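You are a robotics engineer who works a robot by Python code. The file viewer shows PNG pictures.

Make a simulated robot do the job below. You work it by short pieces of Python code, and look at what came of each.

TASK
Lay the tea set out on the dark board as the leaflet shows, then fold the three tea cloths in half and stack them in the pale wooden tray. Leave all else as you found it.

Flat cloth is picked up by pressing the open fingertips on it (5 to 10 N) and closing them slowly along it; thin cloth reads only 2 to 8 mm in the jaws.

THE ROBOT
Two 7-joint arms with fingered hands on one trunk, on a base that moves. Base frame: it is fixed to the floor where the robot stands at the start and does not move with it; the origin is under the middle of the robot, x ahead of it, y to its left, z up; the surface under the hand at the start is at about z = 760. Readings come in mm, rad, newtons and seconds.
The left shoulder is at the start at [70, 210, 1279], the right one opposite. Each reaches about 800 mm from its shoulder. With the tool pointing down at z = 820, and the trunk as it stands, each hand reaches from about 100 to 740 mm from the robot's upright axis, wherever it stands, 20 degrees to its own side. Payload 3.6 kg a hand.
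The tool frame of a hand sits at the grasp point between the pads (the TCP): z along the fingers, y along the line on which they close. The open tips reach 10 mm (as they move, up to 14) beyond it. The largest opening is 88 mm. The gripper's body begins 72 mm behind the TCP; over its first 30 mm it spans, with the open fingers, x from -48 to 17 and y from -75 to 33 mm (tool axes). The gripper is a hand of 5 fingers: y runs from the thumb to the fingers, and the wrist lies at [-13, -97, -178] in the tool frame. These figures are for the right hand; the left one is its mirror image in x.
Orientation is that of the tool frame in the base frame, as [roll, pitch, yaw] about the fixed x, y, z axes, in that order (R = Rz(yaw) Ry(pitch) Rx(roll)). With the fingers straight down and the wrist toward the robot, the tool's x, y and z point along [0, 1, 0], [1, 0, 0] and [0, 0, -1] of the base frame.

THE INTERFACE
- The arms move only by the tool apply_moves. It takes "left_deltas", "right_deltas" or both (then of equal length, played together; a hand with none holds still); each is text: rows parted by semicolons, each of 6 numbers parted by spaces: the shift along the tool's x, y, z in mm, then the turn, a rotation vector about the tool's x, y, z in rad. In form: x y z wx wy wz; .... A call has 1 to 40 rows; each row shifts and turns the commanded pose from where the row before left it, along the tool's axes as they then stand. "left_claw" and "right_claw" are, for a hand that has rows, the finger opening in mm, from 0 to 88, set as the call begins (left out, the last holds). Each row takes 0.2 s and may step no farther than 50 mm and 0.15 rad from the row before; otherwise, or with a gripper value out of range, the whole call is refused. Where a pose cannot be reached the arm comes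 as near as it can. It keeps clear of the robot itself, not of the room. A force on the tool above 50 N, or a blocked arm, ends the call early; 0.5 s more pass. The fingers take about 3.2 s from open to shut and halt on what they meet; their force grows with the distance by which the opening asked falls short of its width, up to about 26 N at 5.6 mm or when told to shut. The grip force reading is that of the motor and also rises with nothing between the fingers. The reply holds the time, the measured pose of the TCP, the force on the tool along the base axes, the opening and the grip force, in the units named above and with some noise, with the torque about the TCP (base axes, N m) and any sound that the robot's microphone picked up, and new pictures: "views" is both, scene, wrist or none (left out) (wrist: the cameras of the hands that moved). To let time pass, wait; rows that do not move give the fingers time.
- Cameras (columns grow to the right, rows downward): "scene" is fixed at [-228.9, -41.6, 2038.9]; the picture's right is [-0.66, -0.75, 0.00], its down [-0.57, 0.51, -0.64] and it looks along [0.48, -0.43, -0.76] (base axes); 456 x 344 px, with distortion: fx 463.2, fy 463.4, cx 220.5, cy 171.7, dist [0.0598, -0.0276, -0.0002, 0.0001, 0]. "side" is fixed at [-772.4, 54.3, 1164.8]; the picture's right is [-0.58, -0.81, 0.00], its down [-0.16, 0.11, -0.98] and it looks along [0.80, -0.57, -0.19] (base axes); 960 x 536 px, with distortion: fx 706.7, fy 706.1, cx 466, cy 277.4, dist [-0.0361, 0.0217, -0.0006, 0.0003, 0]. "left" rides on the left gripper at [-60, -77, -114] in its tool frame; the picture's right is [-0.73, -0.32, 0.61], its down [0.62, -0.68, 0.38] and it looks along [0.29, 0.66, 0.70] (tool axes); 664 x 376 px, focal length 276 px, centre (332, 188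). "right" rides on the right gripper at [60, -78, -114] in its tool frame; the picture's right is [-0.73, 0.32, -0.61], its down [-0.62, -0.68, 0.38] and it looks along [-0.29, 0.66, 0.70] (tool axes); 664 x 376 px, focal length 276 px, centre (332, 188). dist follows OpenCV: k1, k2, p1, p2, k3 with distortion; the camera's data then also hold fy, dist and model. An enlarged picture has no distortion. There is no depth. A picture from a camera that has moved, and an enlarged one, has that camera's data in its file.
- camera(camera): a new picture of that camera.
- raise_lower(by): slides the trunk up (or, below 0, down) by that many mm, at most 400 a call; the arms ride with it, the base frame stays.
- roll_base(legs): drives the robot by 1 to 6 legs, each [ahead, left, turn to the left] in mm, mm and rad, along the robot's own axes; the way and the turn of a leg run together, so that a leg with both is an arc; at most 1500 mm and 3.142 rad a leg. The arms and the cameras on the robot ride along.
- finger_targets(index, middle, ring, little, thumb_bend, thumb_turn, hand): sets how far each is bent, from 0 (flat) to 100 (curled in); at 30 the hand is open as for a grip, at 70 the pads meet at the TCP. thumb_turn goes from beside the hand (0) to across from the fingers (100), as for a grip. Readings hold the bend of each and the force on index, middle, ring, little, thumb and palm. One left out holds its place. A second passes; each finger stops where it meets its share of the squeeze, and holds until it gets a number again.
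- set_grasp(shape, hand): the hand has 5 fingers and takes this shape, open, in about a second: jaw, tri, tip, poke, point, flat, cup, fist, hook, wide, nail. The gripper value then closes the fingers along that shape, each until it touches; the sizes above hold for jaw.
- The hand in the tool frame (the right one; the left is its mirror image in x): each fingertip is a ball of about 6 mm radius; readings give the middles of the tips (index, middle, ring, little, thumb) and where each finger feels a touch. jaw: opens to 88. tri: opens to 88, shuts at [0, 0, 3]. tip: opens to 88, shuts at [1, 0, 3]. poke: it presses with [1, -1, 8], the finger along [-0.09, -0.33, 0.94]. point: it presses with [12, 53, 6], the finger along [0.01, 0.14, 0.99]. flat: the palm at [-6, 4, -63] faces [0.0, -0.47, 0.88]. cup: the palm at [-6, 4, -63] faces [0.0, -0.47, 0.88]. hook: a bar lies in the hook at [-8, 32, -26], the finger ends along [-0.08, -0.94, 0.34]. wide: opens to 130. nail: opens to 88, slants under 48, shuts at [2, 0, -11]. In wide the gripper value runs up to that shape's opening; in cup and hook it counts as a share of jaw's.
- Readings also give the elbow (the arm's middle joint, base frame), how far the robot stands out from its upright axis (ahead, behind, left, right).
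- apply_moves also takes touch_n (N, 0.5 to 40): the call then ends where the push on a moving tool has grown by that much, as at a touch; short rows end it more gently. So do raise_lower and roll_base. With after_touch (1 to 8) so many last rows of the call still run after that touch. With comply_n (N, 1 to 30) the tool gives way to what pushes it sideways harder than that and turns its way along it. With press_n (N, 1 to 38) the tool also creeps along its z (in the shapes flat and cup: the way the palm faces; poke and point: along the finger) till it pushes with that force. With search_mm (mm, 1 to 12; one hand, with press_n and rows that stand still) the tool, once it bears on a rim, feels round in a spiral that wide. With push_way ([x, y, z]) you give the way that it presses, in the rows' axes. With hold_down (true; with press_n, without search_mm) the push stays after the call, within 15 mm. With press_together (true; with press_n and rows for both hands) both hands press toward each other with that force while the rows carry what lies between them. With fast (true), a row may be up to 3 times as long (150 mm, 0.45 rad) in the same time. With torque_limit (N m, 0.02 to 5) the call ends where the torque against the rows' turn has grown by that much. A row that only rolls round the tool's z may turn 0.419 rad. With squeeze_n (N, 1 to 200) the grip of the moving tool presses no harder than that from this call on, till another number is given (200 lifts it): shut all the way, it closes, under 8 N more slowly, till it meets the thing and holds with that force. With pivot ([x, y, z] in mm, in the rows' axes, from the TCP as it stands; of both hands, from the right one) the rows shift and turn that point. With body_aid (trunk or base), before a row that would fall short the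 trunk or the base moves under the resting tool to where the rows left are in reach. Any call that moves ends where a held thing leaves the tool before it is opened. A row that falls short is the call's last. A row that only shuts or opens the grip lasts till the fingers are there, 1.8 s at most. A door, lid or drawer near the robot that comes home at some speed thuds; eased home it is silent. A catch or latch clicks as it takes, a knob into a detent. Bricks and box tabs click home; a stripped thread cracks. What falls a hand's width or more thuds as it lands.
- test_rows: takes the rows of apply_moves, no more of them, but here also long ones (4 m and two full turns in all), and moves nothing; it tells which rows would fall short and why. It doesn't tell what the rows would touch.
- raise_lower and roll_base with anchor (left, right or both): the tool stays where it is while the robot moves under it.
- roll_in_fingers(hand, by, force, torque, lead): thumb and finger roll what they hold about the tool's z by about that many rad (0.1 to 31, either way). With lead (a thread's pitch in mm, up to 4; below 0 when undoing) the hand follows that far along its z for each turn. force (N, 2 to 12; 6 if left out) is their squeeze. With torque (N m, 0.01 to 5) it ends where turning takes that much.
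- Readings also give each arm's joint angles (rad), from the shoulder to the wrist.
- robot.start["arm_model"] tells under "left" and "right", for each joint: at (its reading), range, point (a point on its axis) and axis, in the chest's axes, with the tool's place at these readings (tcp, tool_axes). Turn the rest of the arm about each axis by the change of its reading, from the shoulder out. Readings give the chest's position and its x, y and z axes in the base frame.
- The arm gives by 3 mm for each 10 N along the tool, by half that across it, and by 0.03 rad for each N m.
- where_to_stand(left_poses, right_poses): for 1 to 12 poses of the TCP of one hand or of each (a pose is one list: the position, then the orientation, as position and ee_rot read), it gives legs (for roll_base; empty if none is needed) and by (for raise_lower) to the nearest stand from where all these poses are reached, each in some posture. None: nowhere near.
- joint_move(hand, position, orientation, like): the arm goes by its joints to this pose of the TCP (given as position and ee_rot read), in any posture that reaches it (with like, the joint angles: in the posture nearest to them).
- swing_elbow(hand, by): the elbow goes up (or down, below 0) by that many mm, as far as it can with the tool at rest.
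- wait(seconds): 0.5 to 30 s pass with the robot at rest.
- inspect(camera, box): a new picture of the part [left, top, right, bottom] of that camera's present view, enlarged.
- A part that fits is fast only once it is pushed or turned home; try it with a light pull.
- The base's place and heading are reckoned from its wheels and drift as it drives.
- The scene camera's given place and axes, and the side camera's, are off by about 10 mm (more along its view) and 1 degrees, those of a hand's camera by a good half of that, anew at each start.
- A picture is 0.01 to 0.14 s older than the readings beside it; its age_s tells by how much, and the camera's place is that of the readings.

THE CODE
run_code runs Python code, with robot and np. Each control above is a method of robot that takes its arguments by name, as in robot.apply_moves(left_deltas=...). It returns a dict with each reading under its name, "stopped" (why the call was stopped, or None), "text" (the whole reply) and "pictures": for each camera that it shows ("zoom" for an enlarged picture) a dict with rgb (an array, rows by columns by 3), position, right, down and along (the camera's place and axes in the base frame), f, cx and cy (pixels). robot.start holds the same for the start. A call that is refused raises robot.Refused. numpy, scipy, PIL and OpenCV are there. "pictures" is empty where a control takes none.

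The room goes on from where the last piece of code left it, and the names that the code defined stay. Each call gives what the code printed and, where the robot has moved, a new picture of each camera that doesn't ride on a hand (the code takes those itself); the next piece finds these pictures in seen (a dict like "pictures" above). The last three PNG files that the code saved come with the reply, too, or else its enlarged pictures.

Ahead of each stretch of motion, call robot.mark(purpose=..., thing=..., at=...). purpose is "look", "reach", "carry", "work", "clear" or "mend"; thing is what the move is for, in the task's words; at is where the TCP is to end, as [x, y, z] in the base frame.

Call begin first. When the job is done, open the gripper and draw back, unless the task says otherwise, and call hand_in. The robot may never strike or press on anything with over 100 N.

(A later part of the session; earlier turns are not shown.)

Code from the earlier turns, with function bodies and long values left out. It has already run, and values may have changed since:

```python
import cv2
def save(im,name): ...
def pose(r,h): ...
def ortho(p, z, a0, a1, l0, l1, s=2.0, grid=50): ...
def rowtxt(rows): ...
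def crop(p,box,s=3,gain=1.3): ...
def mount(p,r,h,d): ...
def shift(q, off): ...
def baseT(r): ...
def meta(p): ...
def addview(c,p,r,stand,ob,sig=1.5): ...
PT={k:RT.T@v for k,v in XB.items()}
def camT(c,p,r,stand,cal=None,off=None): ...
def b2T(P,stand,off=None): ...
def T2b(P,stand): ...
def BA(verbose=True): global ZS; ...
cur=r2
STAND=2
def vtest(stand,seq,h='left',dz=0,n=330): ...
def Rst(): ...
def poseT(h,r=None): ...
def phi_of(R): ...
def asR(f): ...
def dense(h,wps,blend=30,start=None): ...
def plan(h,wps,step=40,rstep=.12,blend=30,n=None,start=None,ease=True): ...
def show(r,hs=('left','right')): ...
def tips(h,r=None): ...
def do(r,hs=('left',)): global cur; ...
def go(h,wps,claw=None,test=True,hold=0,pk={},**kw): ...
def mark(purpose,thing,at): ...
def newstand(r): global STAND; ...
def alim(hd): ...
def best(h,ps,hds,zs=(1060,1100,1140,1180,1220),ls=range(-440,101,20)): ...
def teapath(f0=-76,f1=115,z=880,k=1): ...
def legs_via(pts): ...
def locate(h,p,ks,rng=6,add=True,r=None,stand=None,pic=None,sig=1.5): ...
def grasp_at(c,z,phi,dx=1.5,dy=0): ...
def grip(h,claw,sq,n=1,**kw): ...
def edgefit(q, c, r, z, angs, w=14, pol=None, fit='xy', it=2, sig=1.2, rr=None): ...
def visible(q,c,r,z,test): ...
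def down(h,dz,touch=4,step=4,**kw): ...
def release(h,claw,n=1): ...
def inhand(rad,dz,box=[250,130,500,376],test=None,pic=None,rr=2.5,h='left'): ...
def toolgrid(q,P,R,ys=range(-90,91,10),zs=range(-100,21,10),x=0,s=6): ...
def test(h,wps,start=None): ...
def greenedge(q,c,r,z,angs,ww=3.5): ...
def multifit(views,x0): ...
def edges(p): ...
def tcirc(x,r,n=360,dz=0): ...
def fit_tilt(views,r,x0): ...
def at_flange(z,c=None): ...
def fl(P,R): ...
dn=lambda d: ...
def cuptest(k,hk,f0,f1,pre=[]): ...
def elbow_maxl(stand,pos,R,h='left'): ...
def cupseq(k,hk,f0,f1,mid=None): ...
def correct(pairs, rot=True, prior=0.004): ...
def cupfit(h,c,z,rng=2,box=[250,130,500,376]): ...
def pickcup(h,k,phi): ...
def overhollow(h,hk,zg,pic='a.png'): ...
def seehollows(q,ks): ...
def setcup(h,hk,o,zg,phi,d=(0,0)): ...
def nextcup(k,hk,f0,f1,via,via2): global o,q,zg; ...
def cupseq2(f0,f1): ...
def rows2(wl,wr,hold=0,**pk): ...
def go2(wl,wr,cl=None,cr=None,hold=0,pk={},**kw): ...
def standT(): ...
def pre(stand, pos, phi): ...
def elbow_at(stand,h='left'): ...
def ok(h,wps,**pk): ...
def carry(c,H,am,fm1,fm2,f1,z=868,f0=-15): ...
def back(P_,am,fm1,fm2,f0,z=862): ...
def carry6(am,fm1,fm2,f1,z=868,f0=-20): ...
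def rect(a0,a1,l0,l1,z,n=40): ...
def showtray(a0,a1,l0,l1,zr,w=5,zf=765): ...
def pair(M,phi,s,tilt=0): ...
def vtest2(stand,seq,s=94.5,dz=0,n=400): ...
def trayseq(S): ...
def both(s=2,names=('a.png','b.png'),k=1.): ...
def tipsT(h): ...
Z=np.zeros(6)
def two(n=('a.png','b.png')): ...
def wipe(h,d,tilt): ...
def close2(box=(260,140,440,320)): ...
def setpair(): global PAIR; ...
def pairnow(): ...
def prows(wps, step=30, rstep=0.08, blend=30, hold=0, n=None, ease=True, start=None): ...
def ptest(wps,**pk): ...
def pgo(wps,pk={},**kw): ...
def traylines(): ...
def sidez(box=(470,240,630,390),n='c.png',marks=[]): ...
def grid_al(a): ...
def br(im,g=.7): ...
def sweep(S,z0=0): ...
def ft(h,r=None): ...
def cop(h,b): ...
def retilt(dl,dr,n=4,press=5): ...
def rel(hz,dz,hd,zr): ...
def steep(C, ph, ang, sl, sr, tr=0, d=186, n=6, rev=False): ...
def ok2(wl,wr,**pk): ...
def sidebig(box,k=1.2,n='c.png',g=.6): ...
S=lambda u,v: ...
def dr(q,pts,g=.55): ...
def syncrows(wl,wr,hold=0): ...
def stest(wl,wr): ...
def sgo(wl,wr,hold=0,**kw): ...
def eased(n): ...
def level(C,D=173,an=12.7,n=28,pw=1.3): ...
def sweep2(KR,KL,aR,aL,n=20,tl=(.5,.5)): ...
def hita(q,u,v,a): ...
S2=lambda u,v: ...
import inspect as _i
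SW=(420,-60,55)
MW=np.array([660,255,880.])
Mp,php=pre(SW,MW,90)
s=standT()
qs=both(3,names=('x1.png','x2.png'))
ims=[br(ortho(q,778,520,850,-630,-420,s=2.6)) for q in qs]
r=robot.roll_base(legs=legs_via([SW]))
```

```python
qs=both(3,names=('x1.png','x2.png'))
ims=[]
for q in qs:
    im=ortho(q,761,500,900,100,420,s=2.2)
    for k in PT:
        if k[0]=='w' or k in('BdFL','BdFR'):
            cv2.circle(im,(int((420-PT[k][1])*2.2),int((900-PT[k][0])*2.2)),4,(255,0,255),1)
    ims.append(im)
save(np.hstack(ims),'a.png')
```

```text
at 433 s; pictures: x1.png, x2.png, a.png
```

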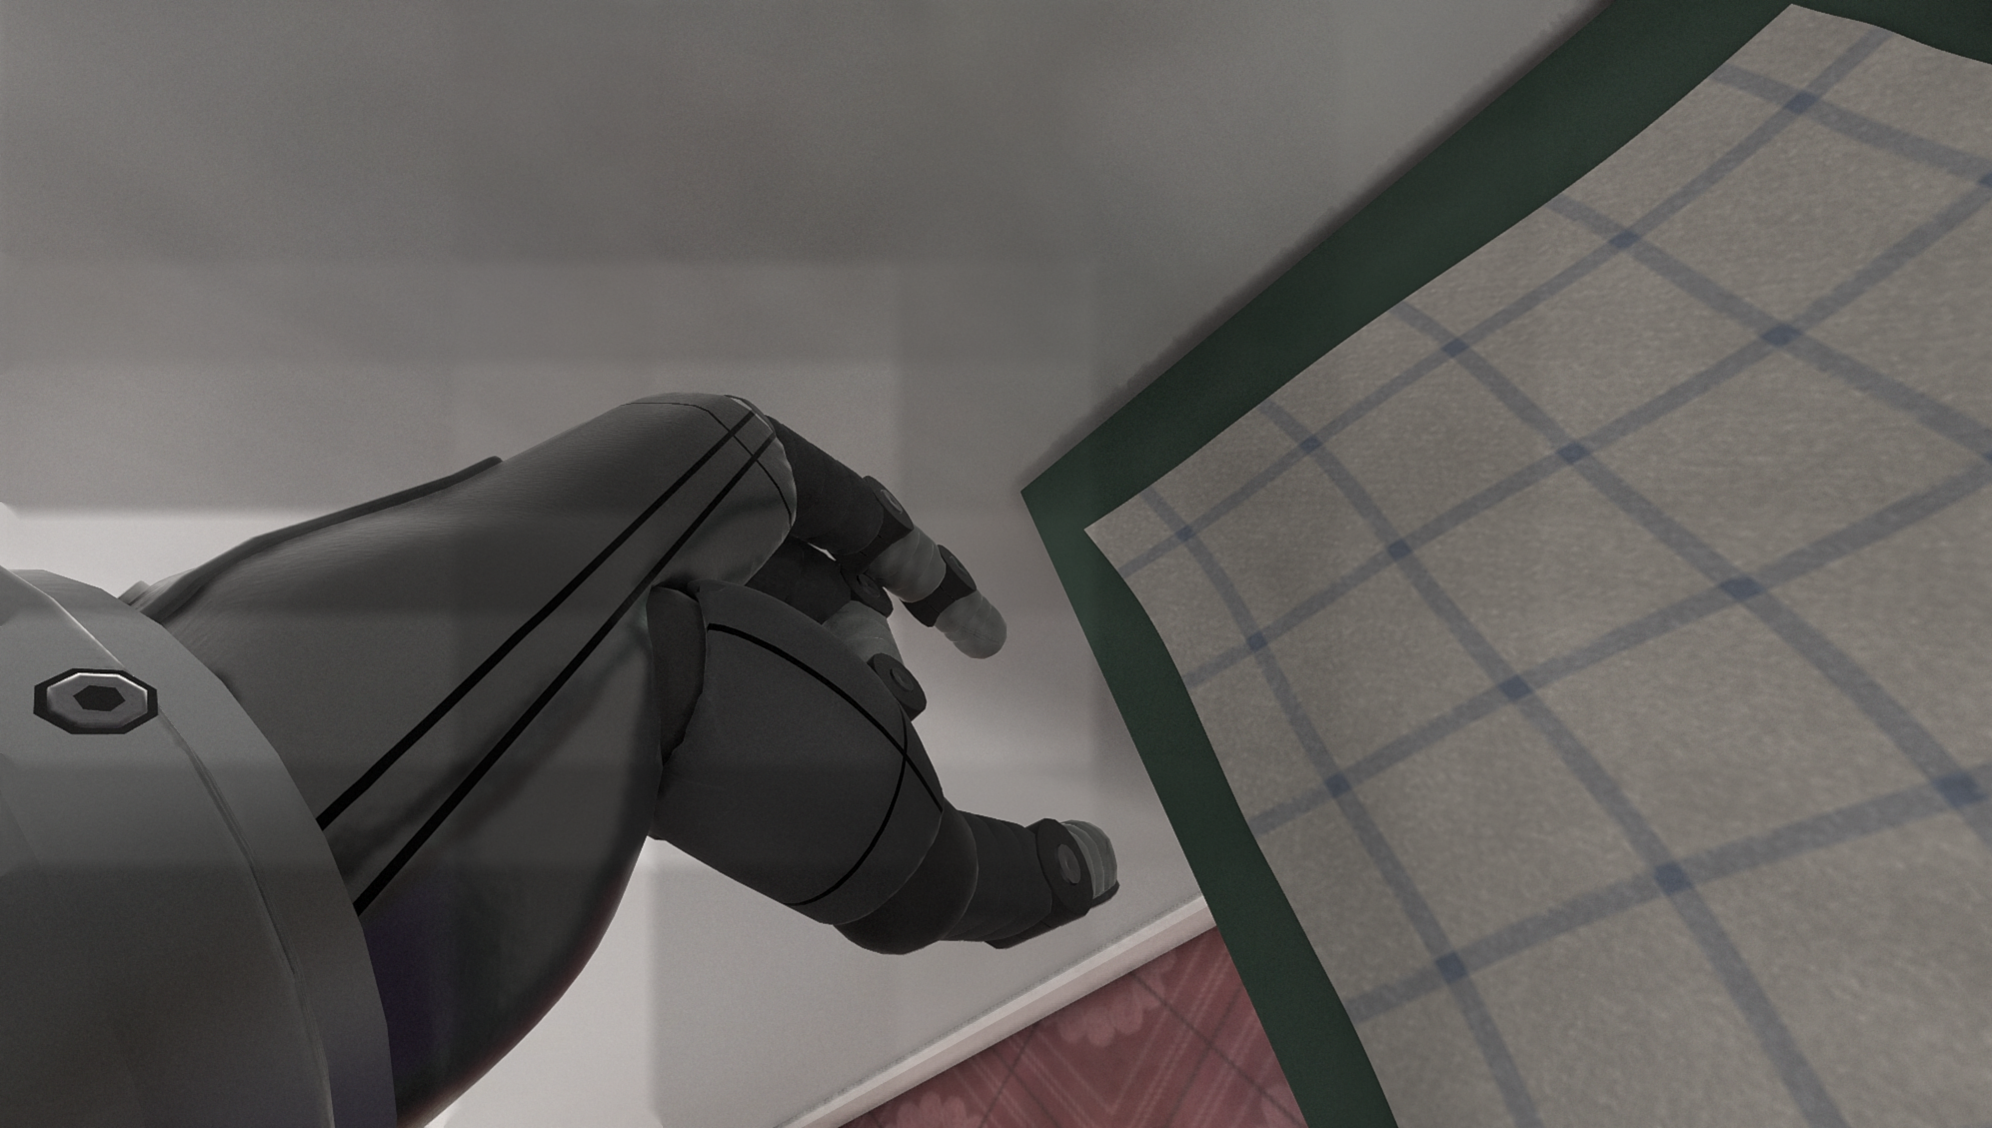

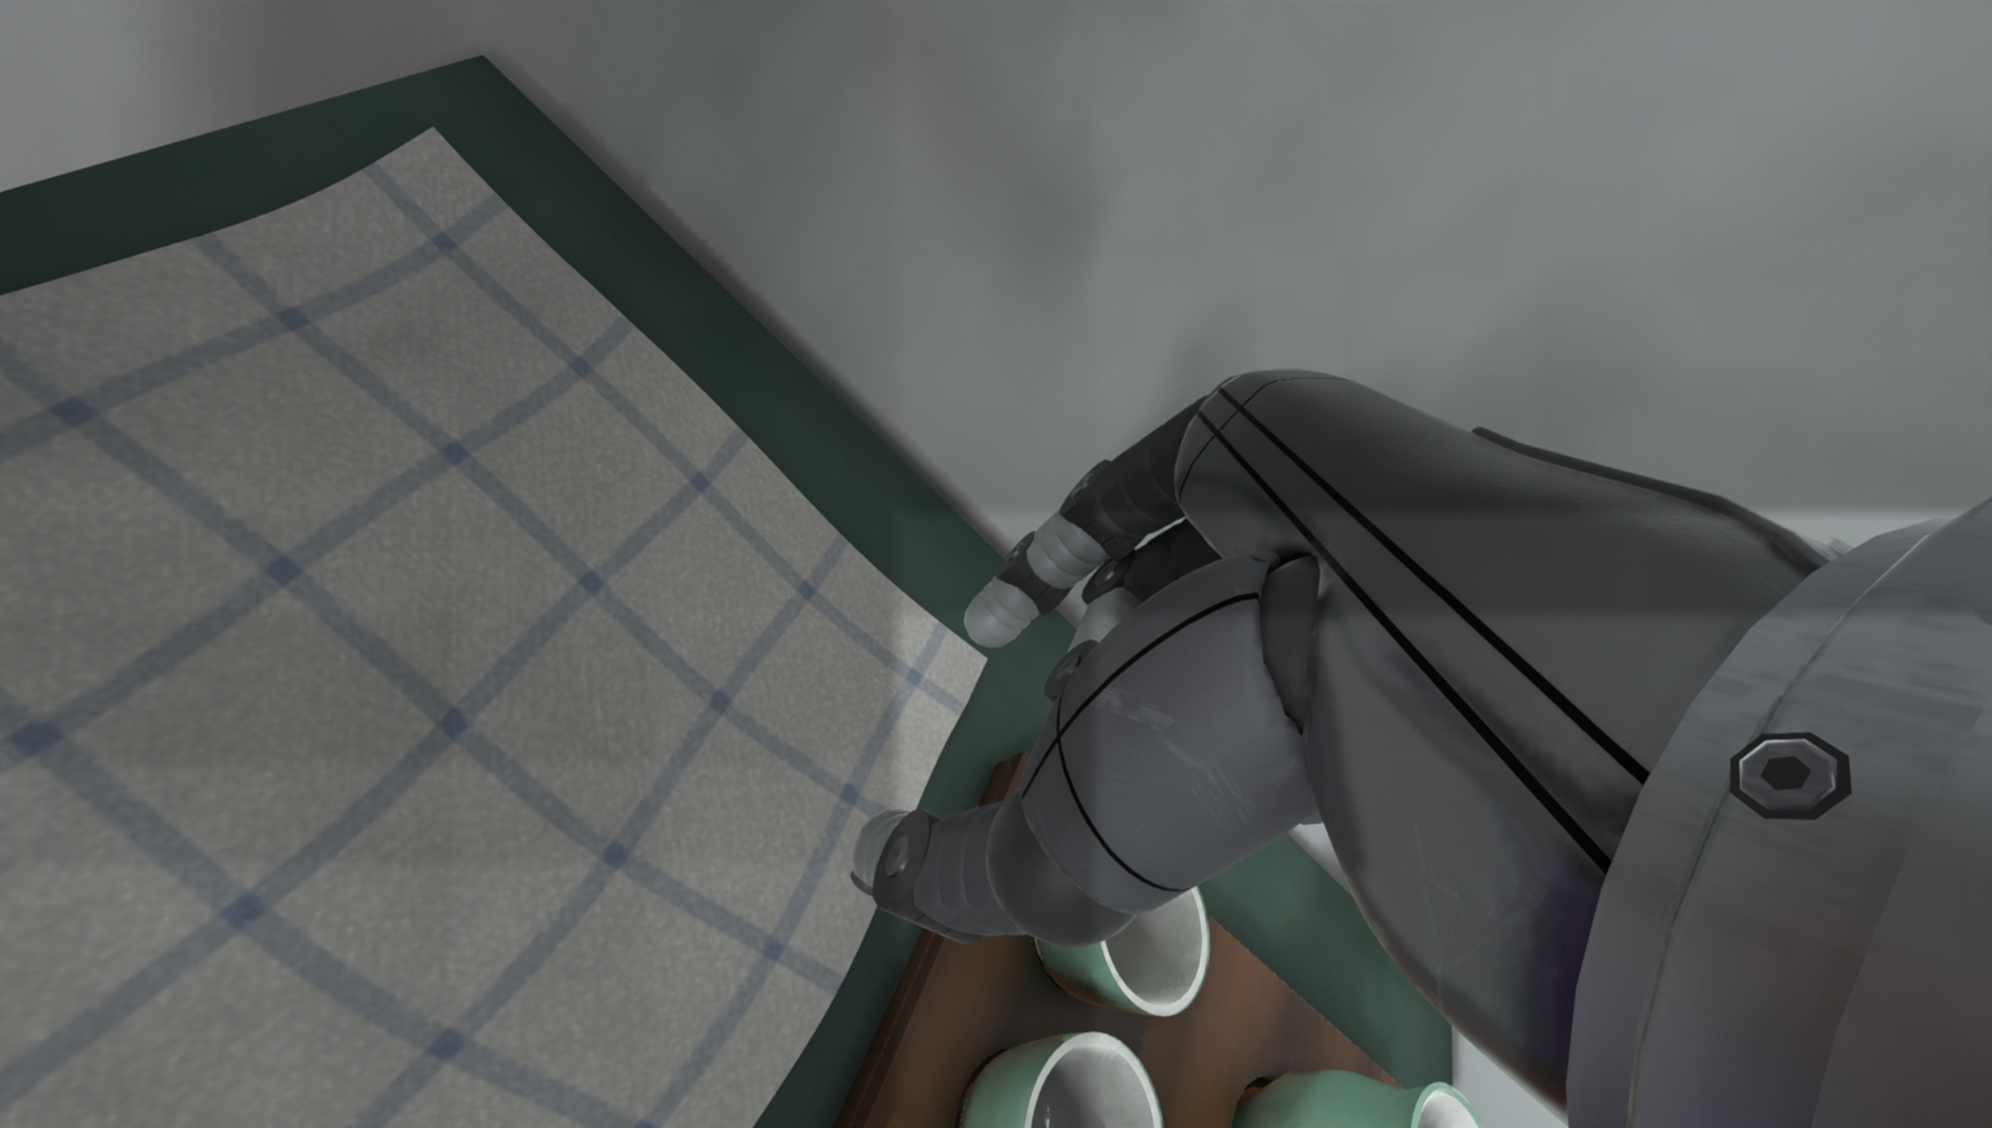

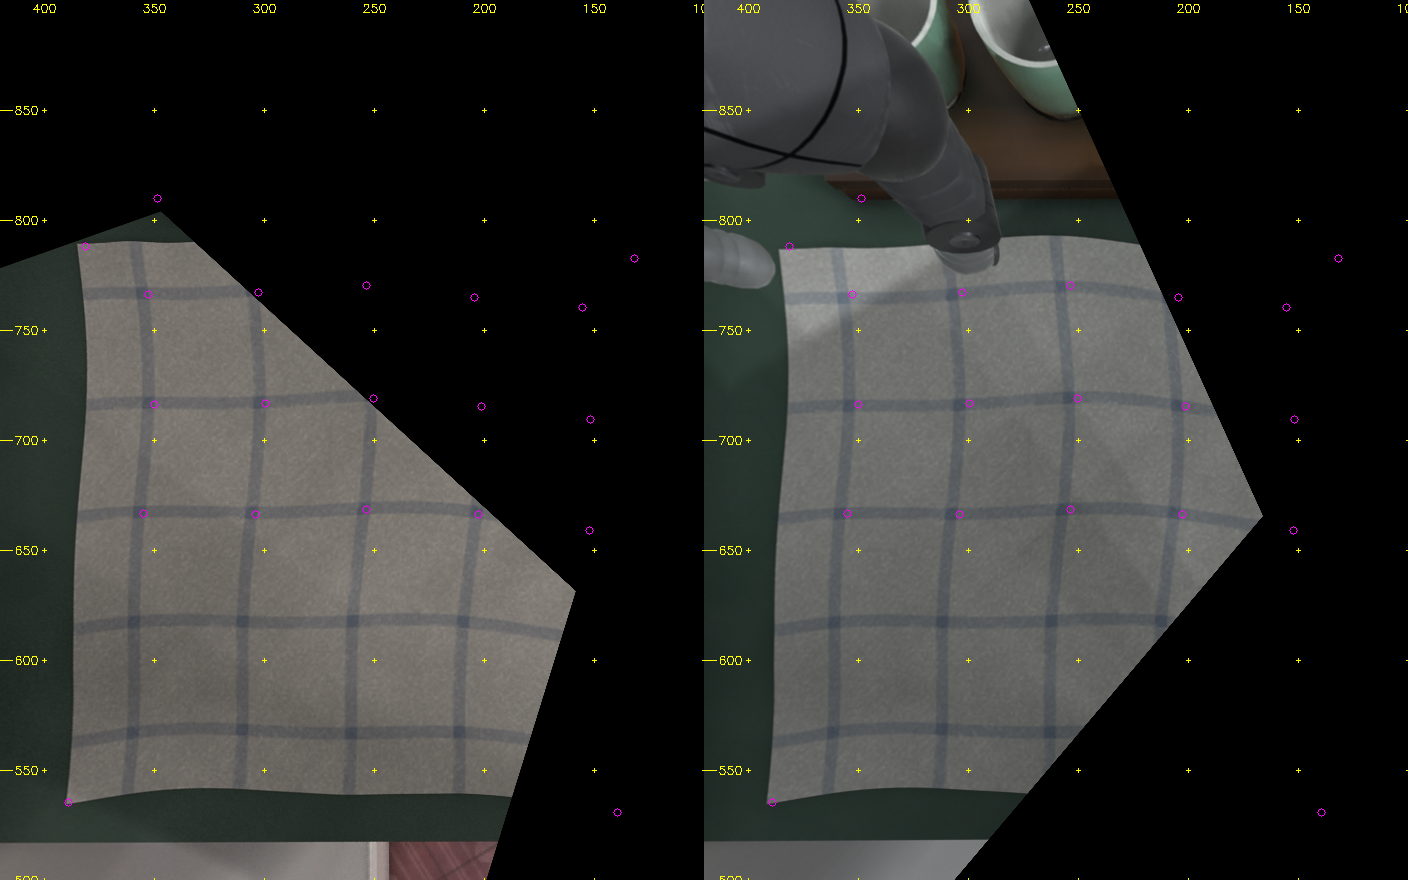

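```python
setpair(); PAIR['s']=96.5
W=[((665.5,261.2,781),89,.15)]
print(ptest(W))
mark('reach','white tea cloth',(665.5,261.2,772))
r=pgo(W,pk=dict(step=22,hold=2))
B={h:ft(h) for h in('left','right')}; print(B)
for h in B: print(h,tipsT(h)[[0,4]].round(1),poseT(h)[1].round(4)[2])
qs=both(3,names=('x1.png','x2.png'))
ims=[]
for q,h in zip(qs,('left','right')):
    a0=500 if h=='left' else 680
    im=ortho(q,761,a0,a0+140,190,340,s=4.)
    for t in tipsT(h)[[0,4]]: cv2.circle(im,(int((340-t[1])*4),int((a0+140-t[0])*4)),22,(255,0,255),1)
    t=tipsT(h)[[0,4]].mean(0); cv2.drawMarker(im,(int((340-t[1])*4),int((a0+140-t[0])*4)),(255,0,0),cv2.MARKER_CROSS,14,1)
    ims.append(im)
save(np.hstack(ims),'a.png')
```

```text
pair [637.7 267.3 881. ] 93.8 {'s': np.float64(95.92998749087799)}
OK 6
t 435.3 stopped None base [417.9 -64.2] 58.0 chest z 1383.9
  left [568.  263.2 780.6] phi 89.1 z [0.004, -0.0] F [ 0.6 -0.5  0. ] w 38.4 gf 0.0 ff [0.0, 0.0, 0.1, 0.0, 0.1, 0.0] elbow [ 293.4   93.1 1077. ] q [-0.09, -0.01, -0.71, 1.32, -0.75, -1.14, 1.54]
  right [762.4 260.1 780.9] phi 89.1 z [0.002, -0.0] F [ 0.1 -0.4 -0.8] w 39.6 gf 0.0 ff [0.1, 0.1, 0.0, 0.0, 0.0, 0.0] elbow [ 845.7    0.1 1192. ] q [0.87, 0.48, -2.03, 1.21, -0.15, -0.37, 1.66]
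  > left_mean force: [-0.1, -0.35, 0.3]
  > right_mean force: [0.08, 0.03, -1.16]
  > left joints allow a turn about the tool's z of: [2.094, -0.175]
  > right joints allow a turn about the tool's z of: [2.094, -1.222]
pair [665.2 261.6 780.8] 89.1 194.4
{'left': (array([-0.6, -0.4,  0. ]), array([-0. ,  0.1, -0. ])), 'right': (array([-0.1, -0.4,  0.8]), array([-0.1,  0. , -0. ]))}
left [[568.7 288.9 777.3]
 [567.5 237.3 777.5]] [-0. -0. -1.]
right [[763.  286.1 777.4]
 [762.6 232.9 779. ]] [-0. -0. -1.]
at 435 s; pictures: scene, side, x1.png, x2.png, a.png
```

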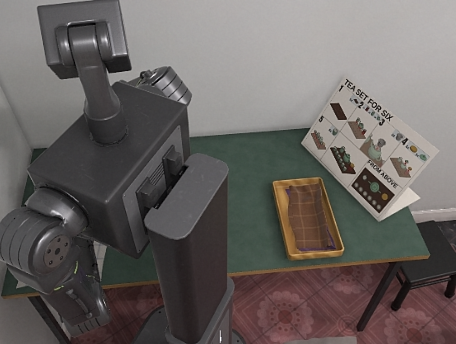

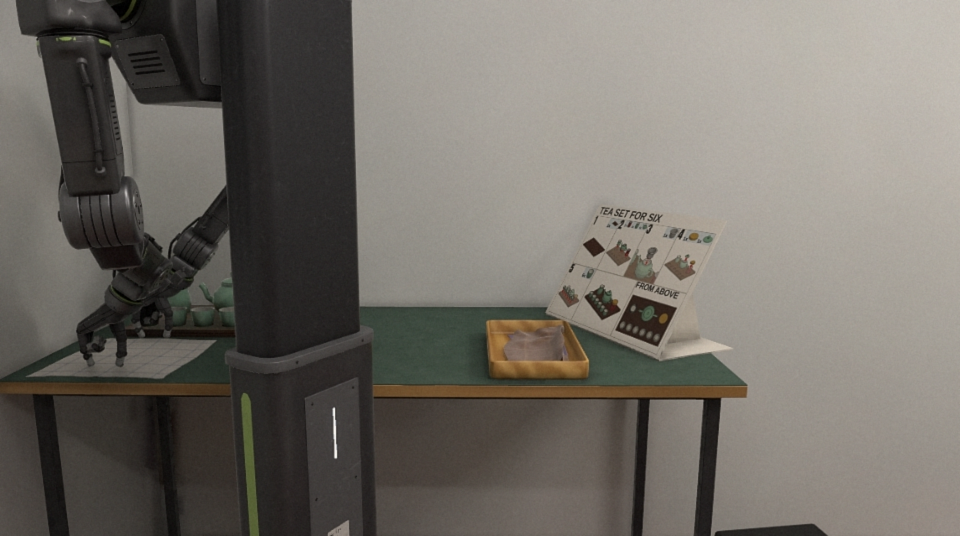

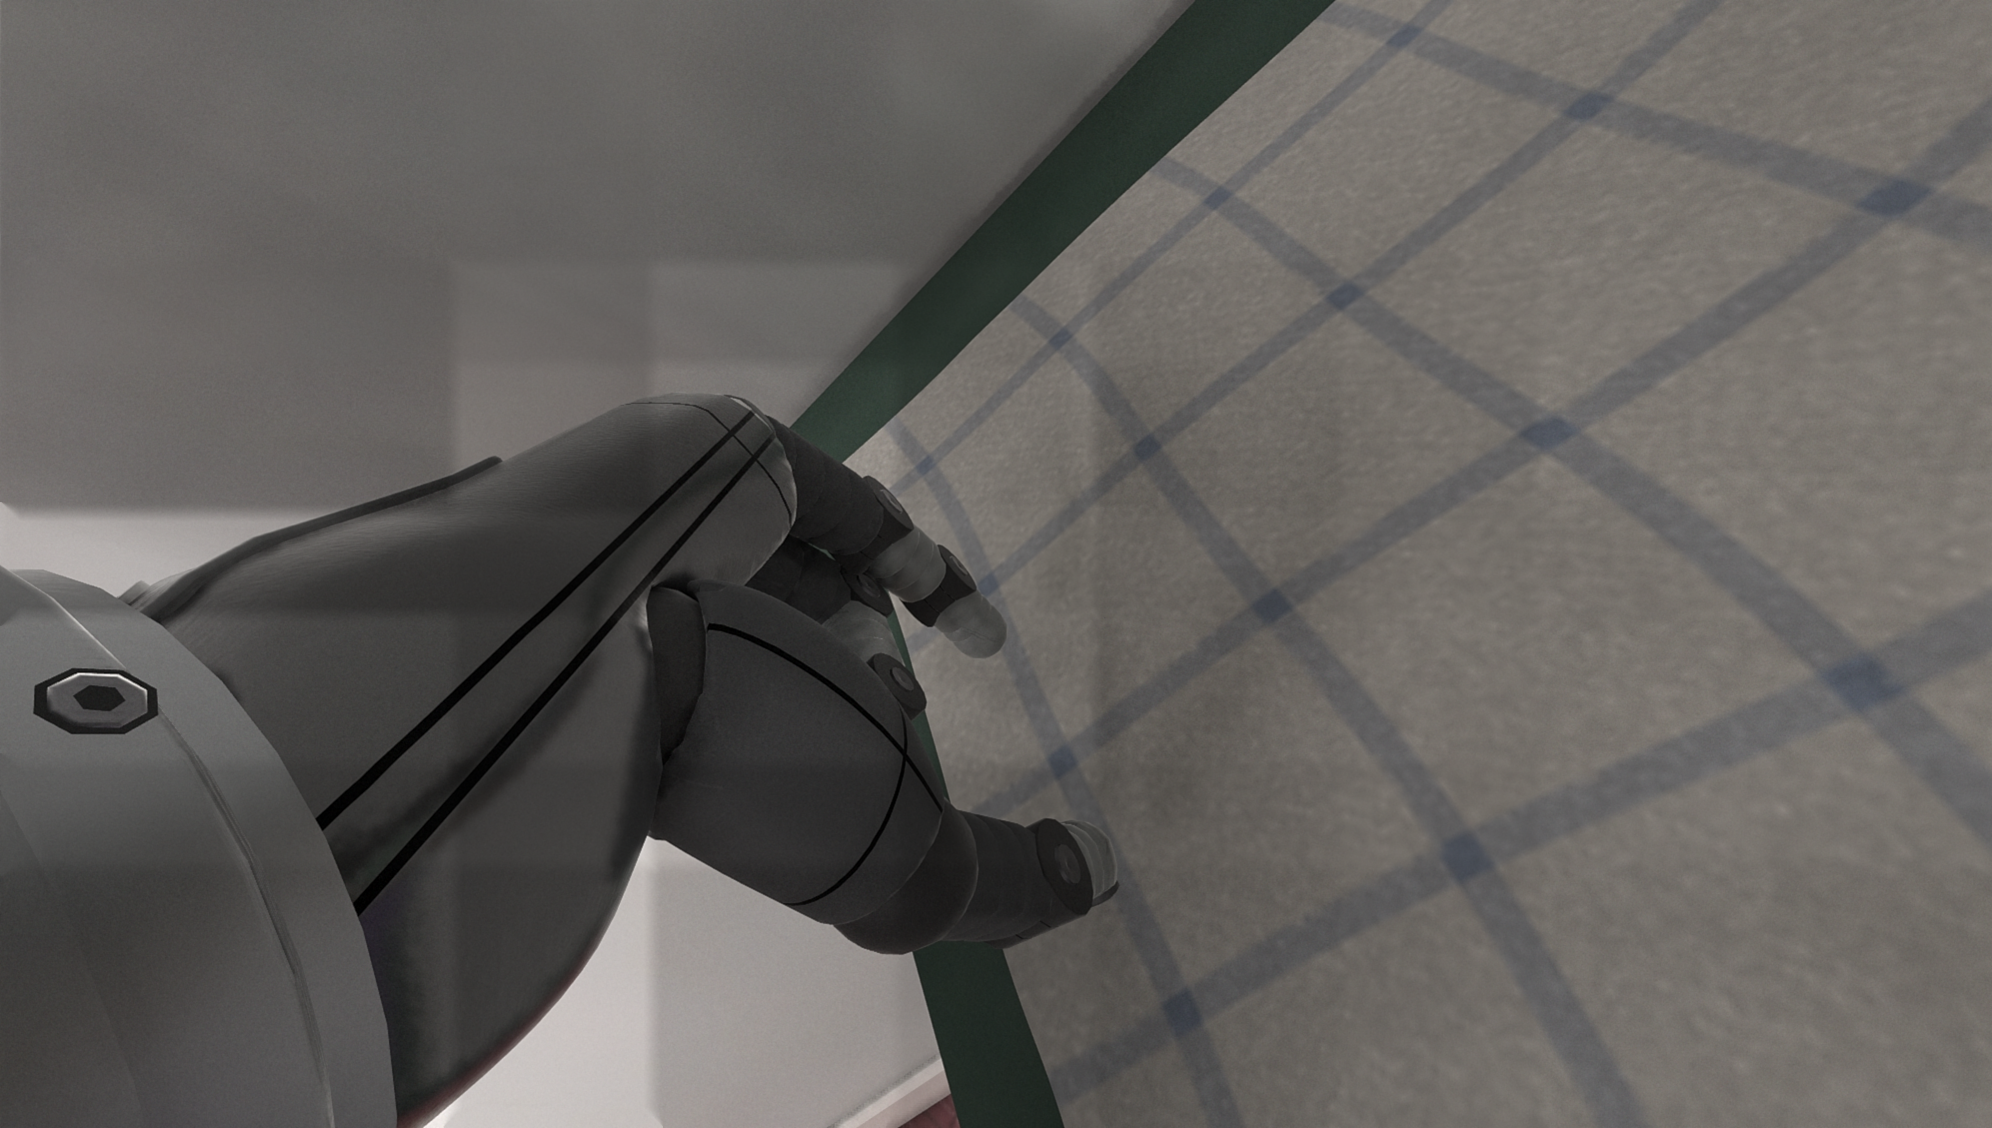

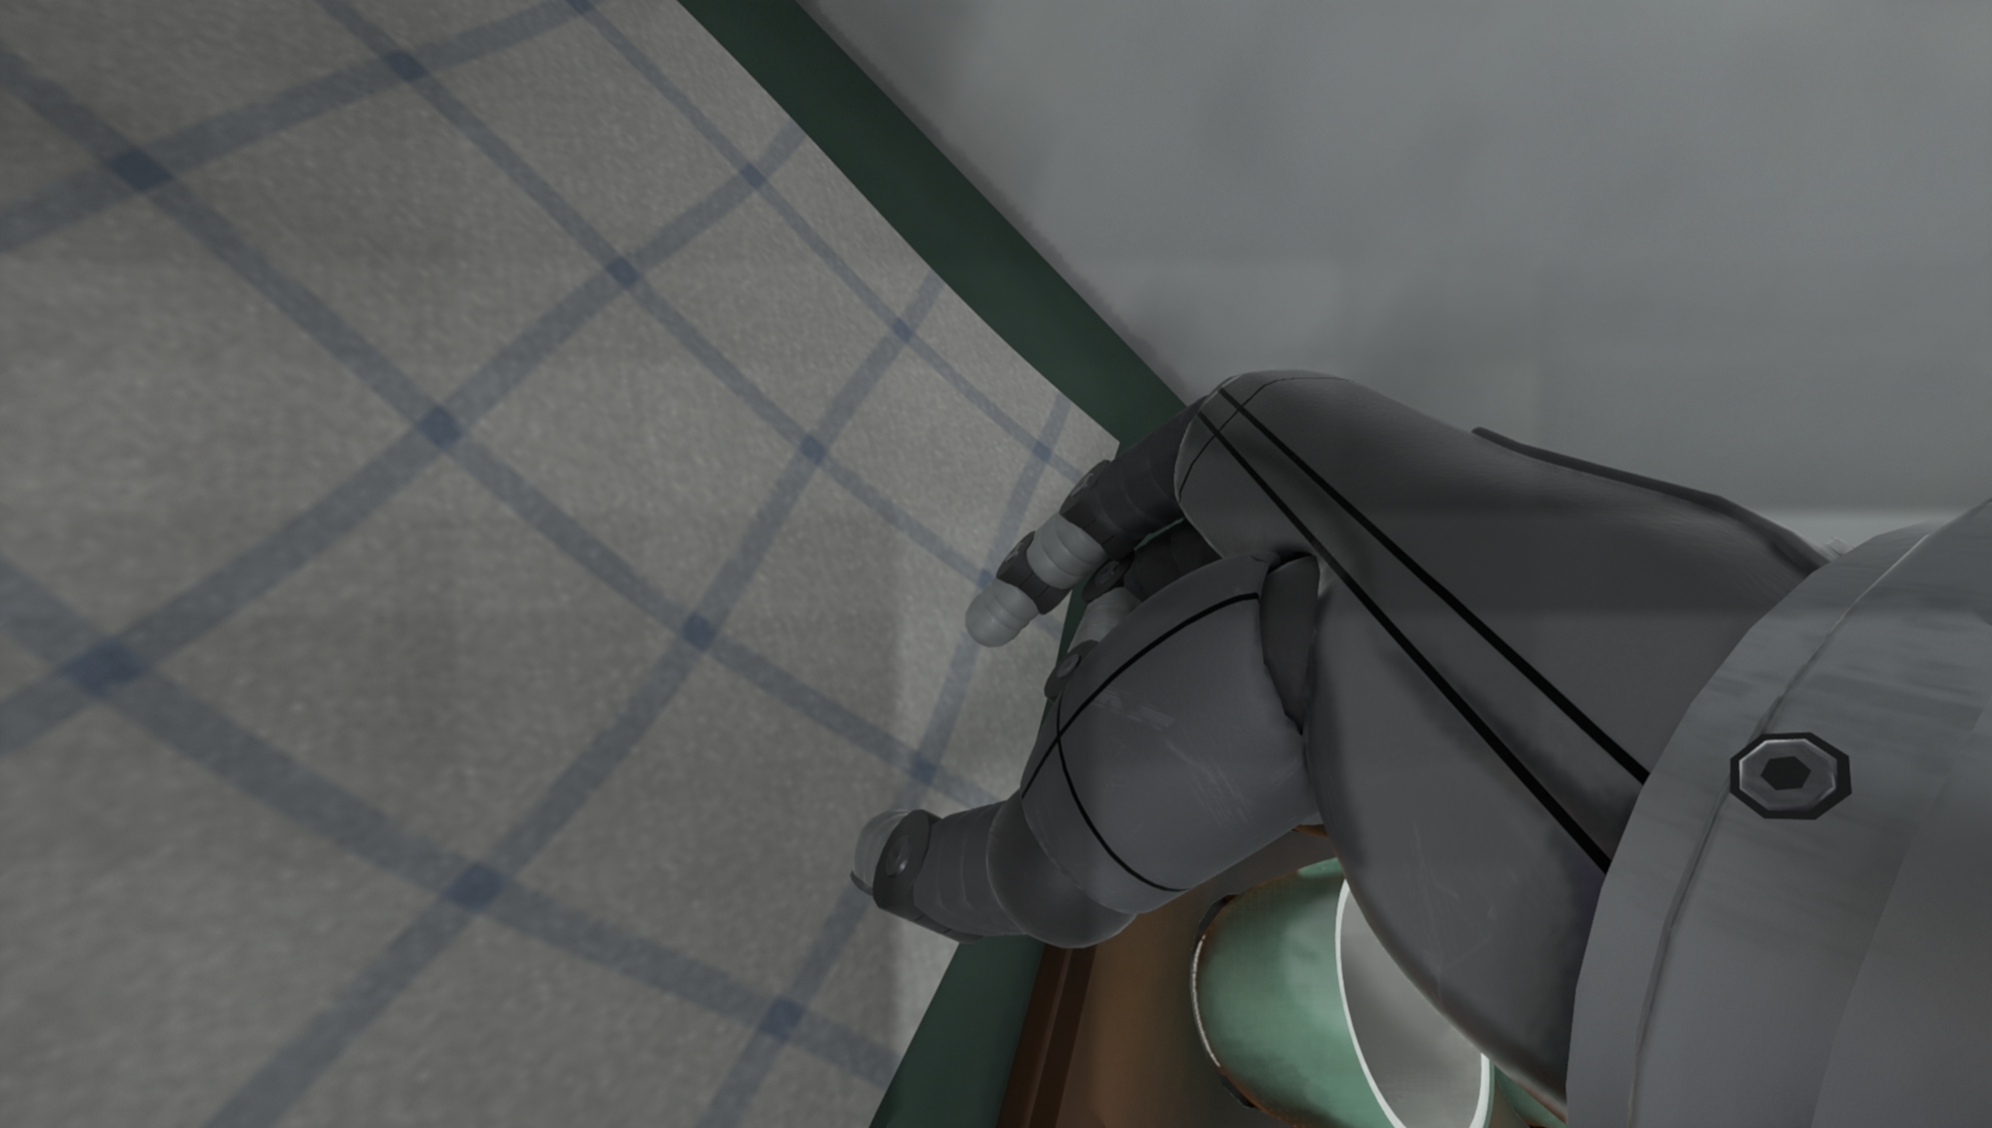

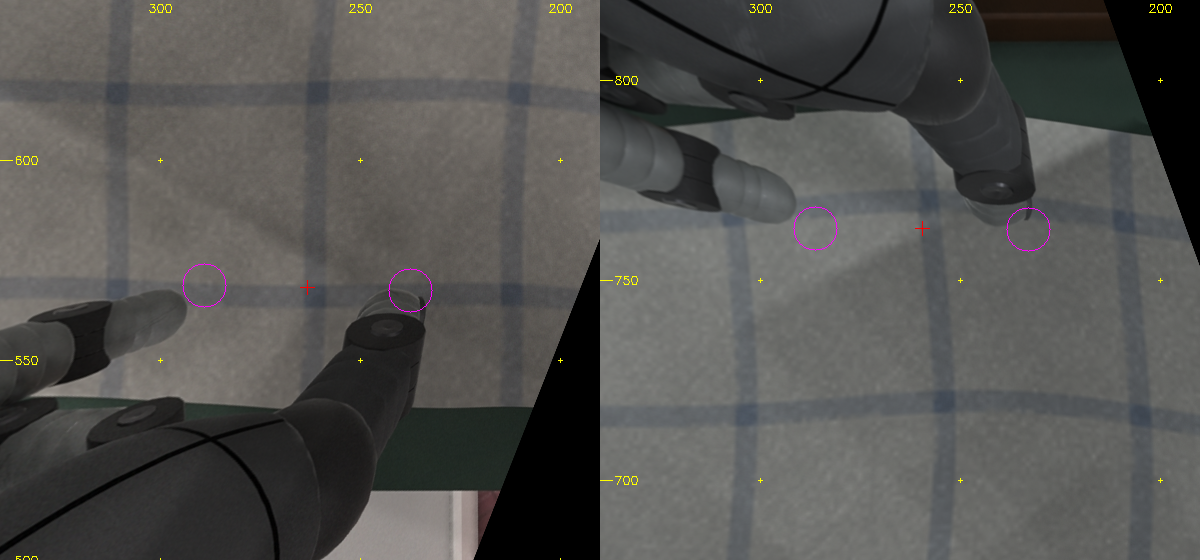

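```python
mark('work','white tea cloth',(665.5,261.2,770))
rows=rowtxt([np.array([0,0,5.,0,0,0]),np.array([0,0,3.,0,0,0])]+[Z]*7)
r=do(robot.apply_moves(left_deltas=rows,right_deltas=rows,press_n=6),('left','right'))
for h in B: print(h,cop(h,B[h]),ft(h),tips(h)[[0,4]].tolist(),cur[h+'_finger forces'])
print([l for l in cur['text'].split('\n') if 'touch' in l])
```

```text
t 437.7 stopped None base [417.9 -64.2] 58.0 chest z 1383.8
  left [567.4 263.2 770.4] phi 89.2 z [0.004, 0.002] F [-1.6  1.4  4.9] w 40.7 gf 0.0 ff [0.0, 0.0, 0.0, 0.0, 0.0, 0.0] elbow [ 298.1   95.2 1077. ] q [-0.07, -0.02, -0.71, 1.26, -0.76, -1.11, 1.57]
  right [762.  260.2 770.9] phi 89.1 z [0.002, -0.0] F [ 1.1 -0.7  4.8] w 38.4 gf 0.1 ff [0.0, 0.1, 0.0, 0.0, 0.0, 0.1] elbow [ 838.5   -0.2 1183. ] q [0.84, 0.46, -2.0, 1.15, -0.18, -0.34, 1.67]
  > left_mean force: [-0.1, 0.75, 6.86]
  > right_mean force: [1.08, -1.15, 7.25]
  > left joints allow a turn about the tool's z of: [2.094, -0.175]
  > right joints allow a turn about the tool's z of: [2.094, -1.047]
left (np.float64(4.9), np.float64(-34.0), np.float64(1.8)) (array([ 1.6,  1.4, -4.9]), array([ 0.1, -0. ,  0. ])) [[-0.3, 25.8, 3.3], [0.5, -27.0, 2.1]] [0.0, 0.0, 0.0, 0.0, 0.0, 0.0]
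right (np.float64(5.6), np.float64(-5.0), np.float64(-0.2)) (array([-1.1, -0.7, -4.8]), array([-0.1,  0.1, -0.1])) [[0.2, 26.1, 4.6], [0.7, -25.6, 3.2]] [0.0, 0.1, 0.0, 0.0, 0.0, 0.1]
[]
at 438 s; pictures: scene, side
```

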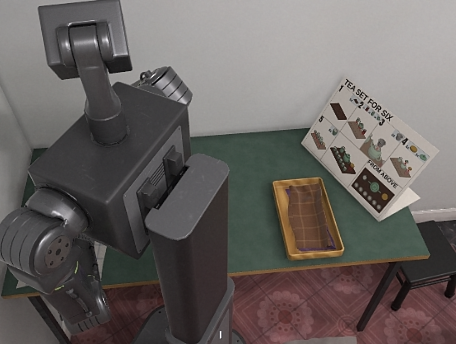

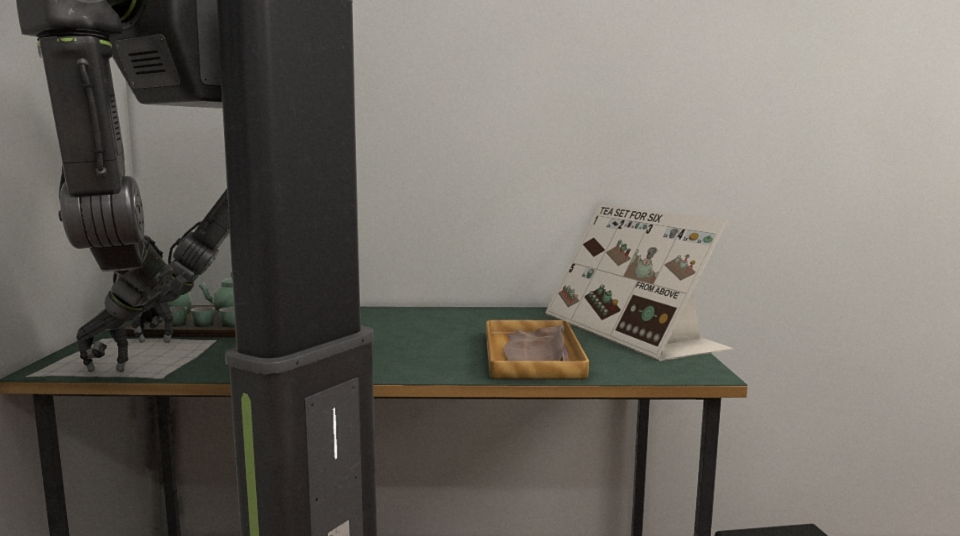

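```python
for h in B: print(h,B[h][0].tolist(),B[h][1].tolist(),ft(h)[0].tolist(),ft(h)[1].tolist(),cur[h+'_bend'],poseT(h)[1][2].tolist())
print(cur['text'])
```

```text
left [-0.5795954036369716, -0.4405257414435943, 0.0024978407609817428] [-0.044172319497249646, 0.05794785071882074, -0.02984715710586461] [1.6363661208698774, 1.3926349221480898, -4.904372935664951] [0.10624085732120286, -0.04173857681252608, 0.029508836664983468] [52.0, 93.0, 95.0, 97.0, 50.0, 100.0] [-0.003999989333341867, 0.0015926401752804841, -0.9999907317483522]
right [-0.07800008862003874, -0.43974651701434747, 0.8003367959484408] [-0.0940270408242323, 0.007910604395934, -0.009815188838182344] [-1.1289977122861514, -0.6629714893382602, -4.797481940557696] [-0.06426887389042915, 0.09790520142015924, -0.08991153087193074] [52.0, 93.0, 95.0, 96.0, 53.0, 100.0] [-0.0019999986666669333, -0.00040734558424889984, -0.9999979170352846]
time_s: 437.7
left_position: [612.7, -117.7, 770.4]
left_ee_rot: [3.14, 0.004, 2.501]
left_force: [-0.5, 2.1, 4.9]
left_mean force: [-0.1, 0.75, 6.86]
left_torque: [-0.11, 0.03, -0.03]
left_grip_width: 40.7
left_gripper_force: 0.0
left_shape: tip
left_bend: [52.0, 93.0, 95.0, 97.0, 50.0, 100.0]
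left_finger forces: [0.0, 0.0, 0.0, 0.0, 0.0, 0.0]
left_fingertips: [[-0.3, 25.8, 3.3], [6.4, -3.0, -40.4], [21.3, -6.6, -46.9], [30.0, -6.5, -51.8], [0.5, -27.0, 2.1]]
left_joint angles: [-0.073, -0.017, -0.712, 1.26, -0.764, -1.11, 1.567]
left_elbow: [296.0, -96.0, 1077.0]
right_position: [768.6, -234.2, 770.9]
right_ee_rot: [3.142, 0.002, 2.499]
right_force: [0.5, -1.2, 4.8]
right_mean force: [1.08, -1.15, 7.25]
right_torque: [0.11, 0.04, 0.09]
right_grip_width: 38.4
right_gripper_force: 0.1
right_shape: tip
right_bend: [52.0, 93.0, 95.0, 96.0, 53.0, 100.0]
right_finger forces: [0.0, 0.1, 0.0, 0.0, 0.0, 0.1]
right_fingertips: [[0.2, 26.1, 4.6], [-7.0, -2.2, -39.7], [-20.6, -5.3, -45.5], [-30.9, -6.2, -51.9], [0.7, -25.6, 3.2]]
right_joint angles: [0.84, 0.459, -2.0, 1.15, -0.176, -0.342, 1.667]
right_elbow: [678.0, -490.0, 1183.0]
left joints allow a turn about the tool's z of: [2.094, -0.175]
right joints allow a turn about the tool's z of: [2.094, -1.047]
trunk travel left (down, up): [-920.0, 20.0]
robot x, y, heading: [299.7, -295.4, 0.387]
stands out: [500.0, 270.0, 270.0, 400.0]
chest position: [303.1, -294.3, 1383.8]
chest axes: [[0.9271, 0.3748, -0.0008], [-0.3748, 0.9271, 0.0006], [0.0009, -0.0003, 1.0]]
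stops so far: 3
at 438 s; pictures: none, as the robot has not moved
```

```python
retilt(-.7,0,n=3,press=6)
def cop2(h):
    R=pose(cur,h)[1]; F=R.T@np.array(cur[h+'_mean force']); T=ft(h)[1]-B[h][1]; F=F-B[h][0]
    return round(-F[2],1),round((T[0]*1000+9*F[1])/F[2],1),round(F[1],1)
for h in B: print(h,cop2(h),tips(h)[[0,4]].tolist())
```

```text
t 439.1 stopped None base [417.9 -64.2] 58.0 chest z 1383.9
  left [567.4 263.2 770.9] phi 89.2 z [0.004, -0.006] F [-0.6 -0.4  4.3] w 39.6 gf 0.0 ff [0.1, 0.0, 0.0, 0.0, 0.1, 0.0] elbow [ 298.9   95.8 1077. ] q [-0.07, -0.02, -0.71, 1.26, -0.76, -1.11, 1.56]
  right [761.1 260.5 770.8] phi 88.9 z [0.0, 0.002] F [-0.5 -0.1  5.9] w 42.3 gf 3.3 ff [0.1, 0.0, 0.0, 0.0, 0.0, 0.1] elbow [ 837.7   -0.8 1183. ] q [0.83, 0.46, -2.0, 1.15, -0.18, -0.34, 1.67]
  > left_mean force: [-0.9, 0.03, 5.31]
  > right_mean force: [-0.21, -1.27, 5.6]
  > left joints allow a turn about the tool's z of: [2.094, -0.175]
  > right joints allow a turn about the tool's z of: [2.094, -1.047]
[(np.float64(4.3), np.float64(9.6), np.float64(-0.0)), (np.float64(6.7), np.float64(-34.8), np.float64(0.3))] [[-0.08551392286774319, -0.09796662932846321, 0.05089114396227654], [0.13610009660708894, 0.047667605021992826, 0.030075956094667056]]
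left (np.float64(5.3), np.float64(8.0), np.float64(-0.1)) [[-0.3, 25.8, 3.3], [-0.2, -26.4, 3.0]]
right (np.float64(6.4), np.float64(-35.0), np.float64(-0.7)) [[0.4, 27.8, 2.8], [0.2, -26.9, 3.8]]
at 439 s; pictures: scene, side
```

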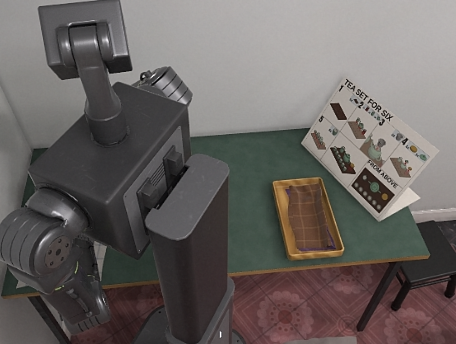

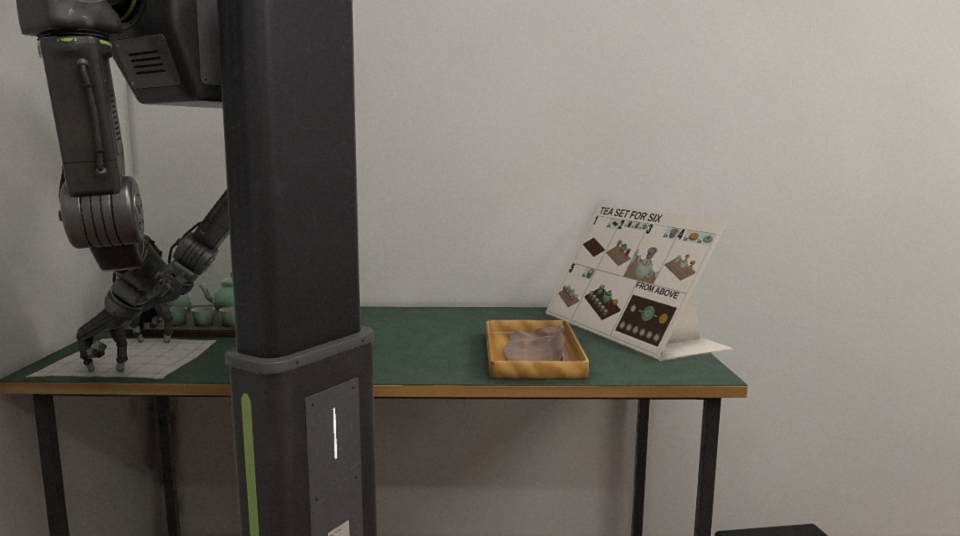

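```python
r_=robot.camera(camera='left'); print([k for k in r_.keys()]); print(r_['text'][:600])
```

```text
['stopped', 'text', 'taken', 'pictures']
taken
at 439 s; pictures: none, as the robot has not moved
```

```python
S_={h:[] for h in B}
for i in range(2):
    cur=robot.wait(seconds=.5)
    for h in B:
        R=pose(cur,h)[1]; S_[h].append(np.r_[R.T@np.array(cur[h+'_mean force']),ft(h)[1]]); print(h,S_[h][-1].round(3).tolist(),cop2(h),tips(h)[[0,4]].tolist(),cur[h+'_gripper_force'],cur[h+'_grip_width'])
```

```text
left [0.76, -0.504, -4.09, -0.122, -0.046, 0.021] (np.float64(4.1), np.float64(19.1), np.float64(-0.1)) [[-0.3, 25.8, 3.3], [0.7, -27.1, 2.7]] 0.1 40.5
right [0.3, -1.617, -6.029, 0.052, 0.036, -0.0] (np.float64(6.8), np.float64(-19.8), np.float64(-1.2)) [[1.4, 17.3, 3.0], [0.1, -22.3, 1.2]] 3.2 31.5
left [0.092, -0.404, -3.988, -0.038, -0.084, 0.051] (np.float64(4.0), np.float64(-1.7), np.float64(0.0)) [[-0.3, 25.8, 3.3], [0.1, -26.9, 3.2]] 0.0 39.6
right [0.166, -2.128, -5.629, 0.134, 0.112, -0.03] (np.float64(6.4), np.float64(-33.1), np.float64(-1.7)) [[0.9, 18.4, 3.0], [-0.2, -20.3, 2.1]] 1.5 27.6
at 440 s; pictures: scene, side
```

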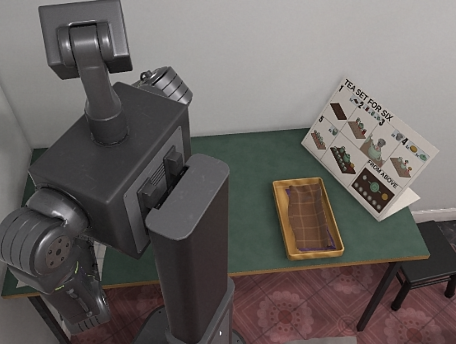

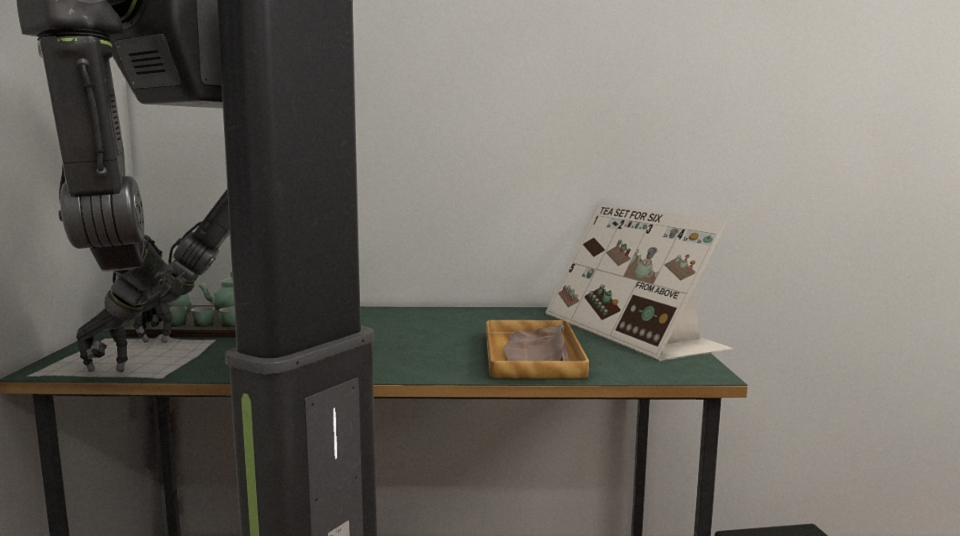

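```python
close2()
print(cur['text'])
qs=both(3,names=('x1.png','x2.png'))
ims=[]
for q,h in zip(qs,('left','right')):
    a0=500 if h=='left' else 680
    im=ortho(q,761,a0,a0+140,190,340,s=4.)
    for t in tipsT(h)[[0,4]]: cv2.circle(im,(int((340-t[1])*4),int((a0+140-t[0])*4)),22,(255,0,255),1)
    ims.append(im)
save(np.hstack(ims),'b.png'); close2()
```

```text
time_s: 440.2
left_position: [612.7, -118.0, 770.8]
left_ee_rot: [-3.135, 0.003, 2.499]
left_force: [-0.6, 0.1, 4.1]
left_mean force: [-0.31, -0.24, 3.99]
left_torque: [-0.02, -0.09, -0.05]
left_grip_width: 39.6
left_gripper_force: 0.0
left_shape: tip
left_bend: [51.0, 93.0, 95.0, 97.0, 53.0, 100.0]
left_finger forces: [0.0, 0.0, 0.0, 0.0, 0.1, 0.0]
left_fingertips: [[-0.3, 25.8, 3.3], [6.4, -3.0, -40.4], [21.3, -6.6, -46.9], [30.0, -6.5, -51.8], [0.1, -26.9, 3.2]]
left_joint angles: [-0.073, -0.019, -0.709, 1.262, -0.754, -1.112, 1.557]
left_elbow: [297.0, -96.0, 1077.0]
right_position: [767.5, -234.6, 770.6]
right_ee_rot: [3.142, 0.0, 2.497]
right_force: [-1.2, -1.6, 6.5]
right_mean force: [-1.41, -1.6, 5.63]
right_torque: [-0.04, 0.17, 0.03]
right_grip_width: 27.6
right_gripper_force: 1.5
right_shape: tip
right_bend: [59.0, 97.0, 98.0, 99.0, 58.0, 100.0]
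right_finger forces: [0.1, 0.1, 0.0, 0.0, 0.0, 0.0]
right_fingertips: [[0.9, 18.4, 3.0], [-6.4, -2.8, -44.1], [-20.7, -5.0, -51.1], [-31.3, -6.0, -55.9], [-0.2, -20.3, 2.1]]
right_joint angles: [0.836, 0.459, -1.997, 1.15, -0.176, -0.34, 1.669]
right_elbow: [677.0, -490.0, 1183.0]
trunk travel left (down, up): [-920.0, 20.0]
robot x, y, heading: [299.7, -295.4, 0.387]
stands out: [500.0, 270.0, 270.0, 400.0]
chest position: [302.7, -294.6, 1383.9]
chest axes: [[0.9271, 0.3747, -0.0003], [-0.3747, 0.9271, 0.0007], [0.0006, -0.0005, 1.0]]
stops so far: 3
at 440 s; pictures: x2.png, b.png, a.png
```

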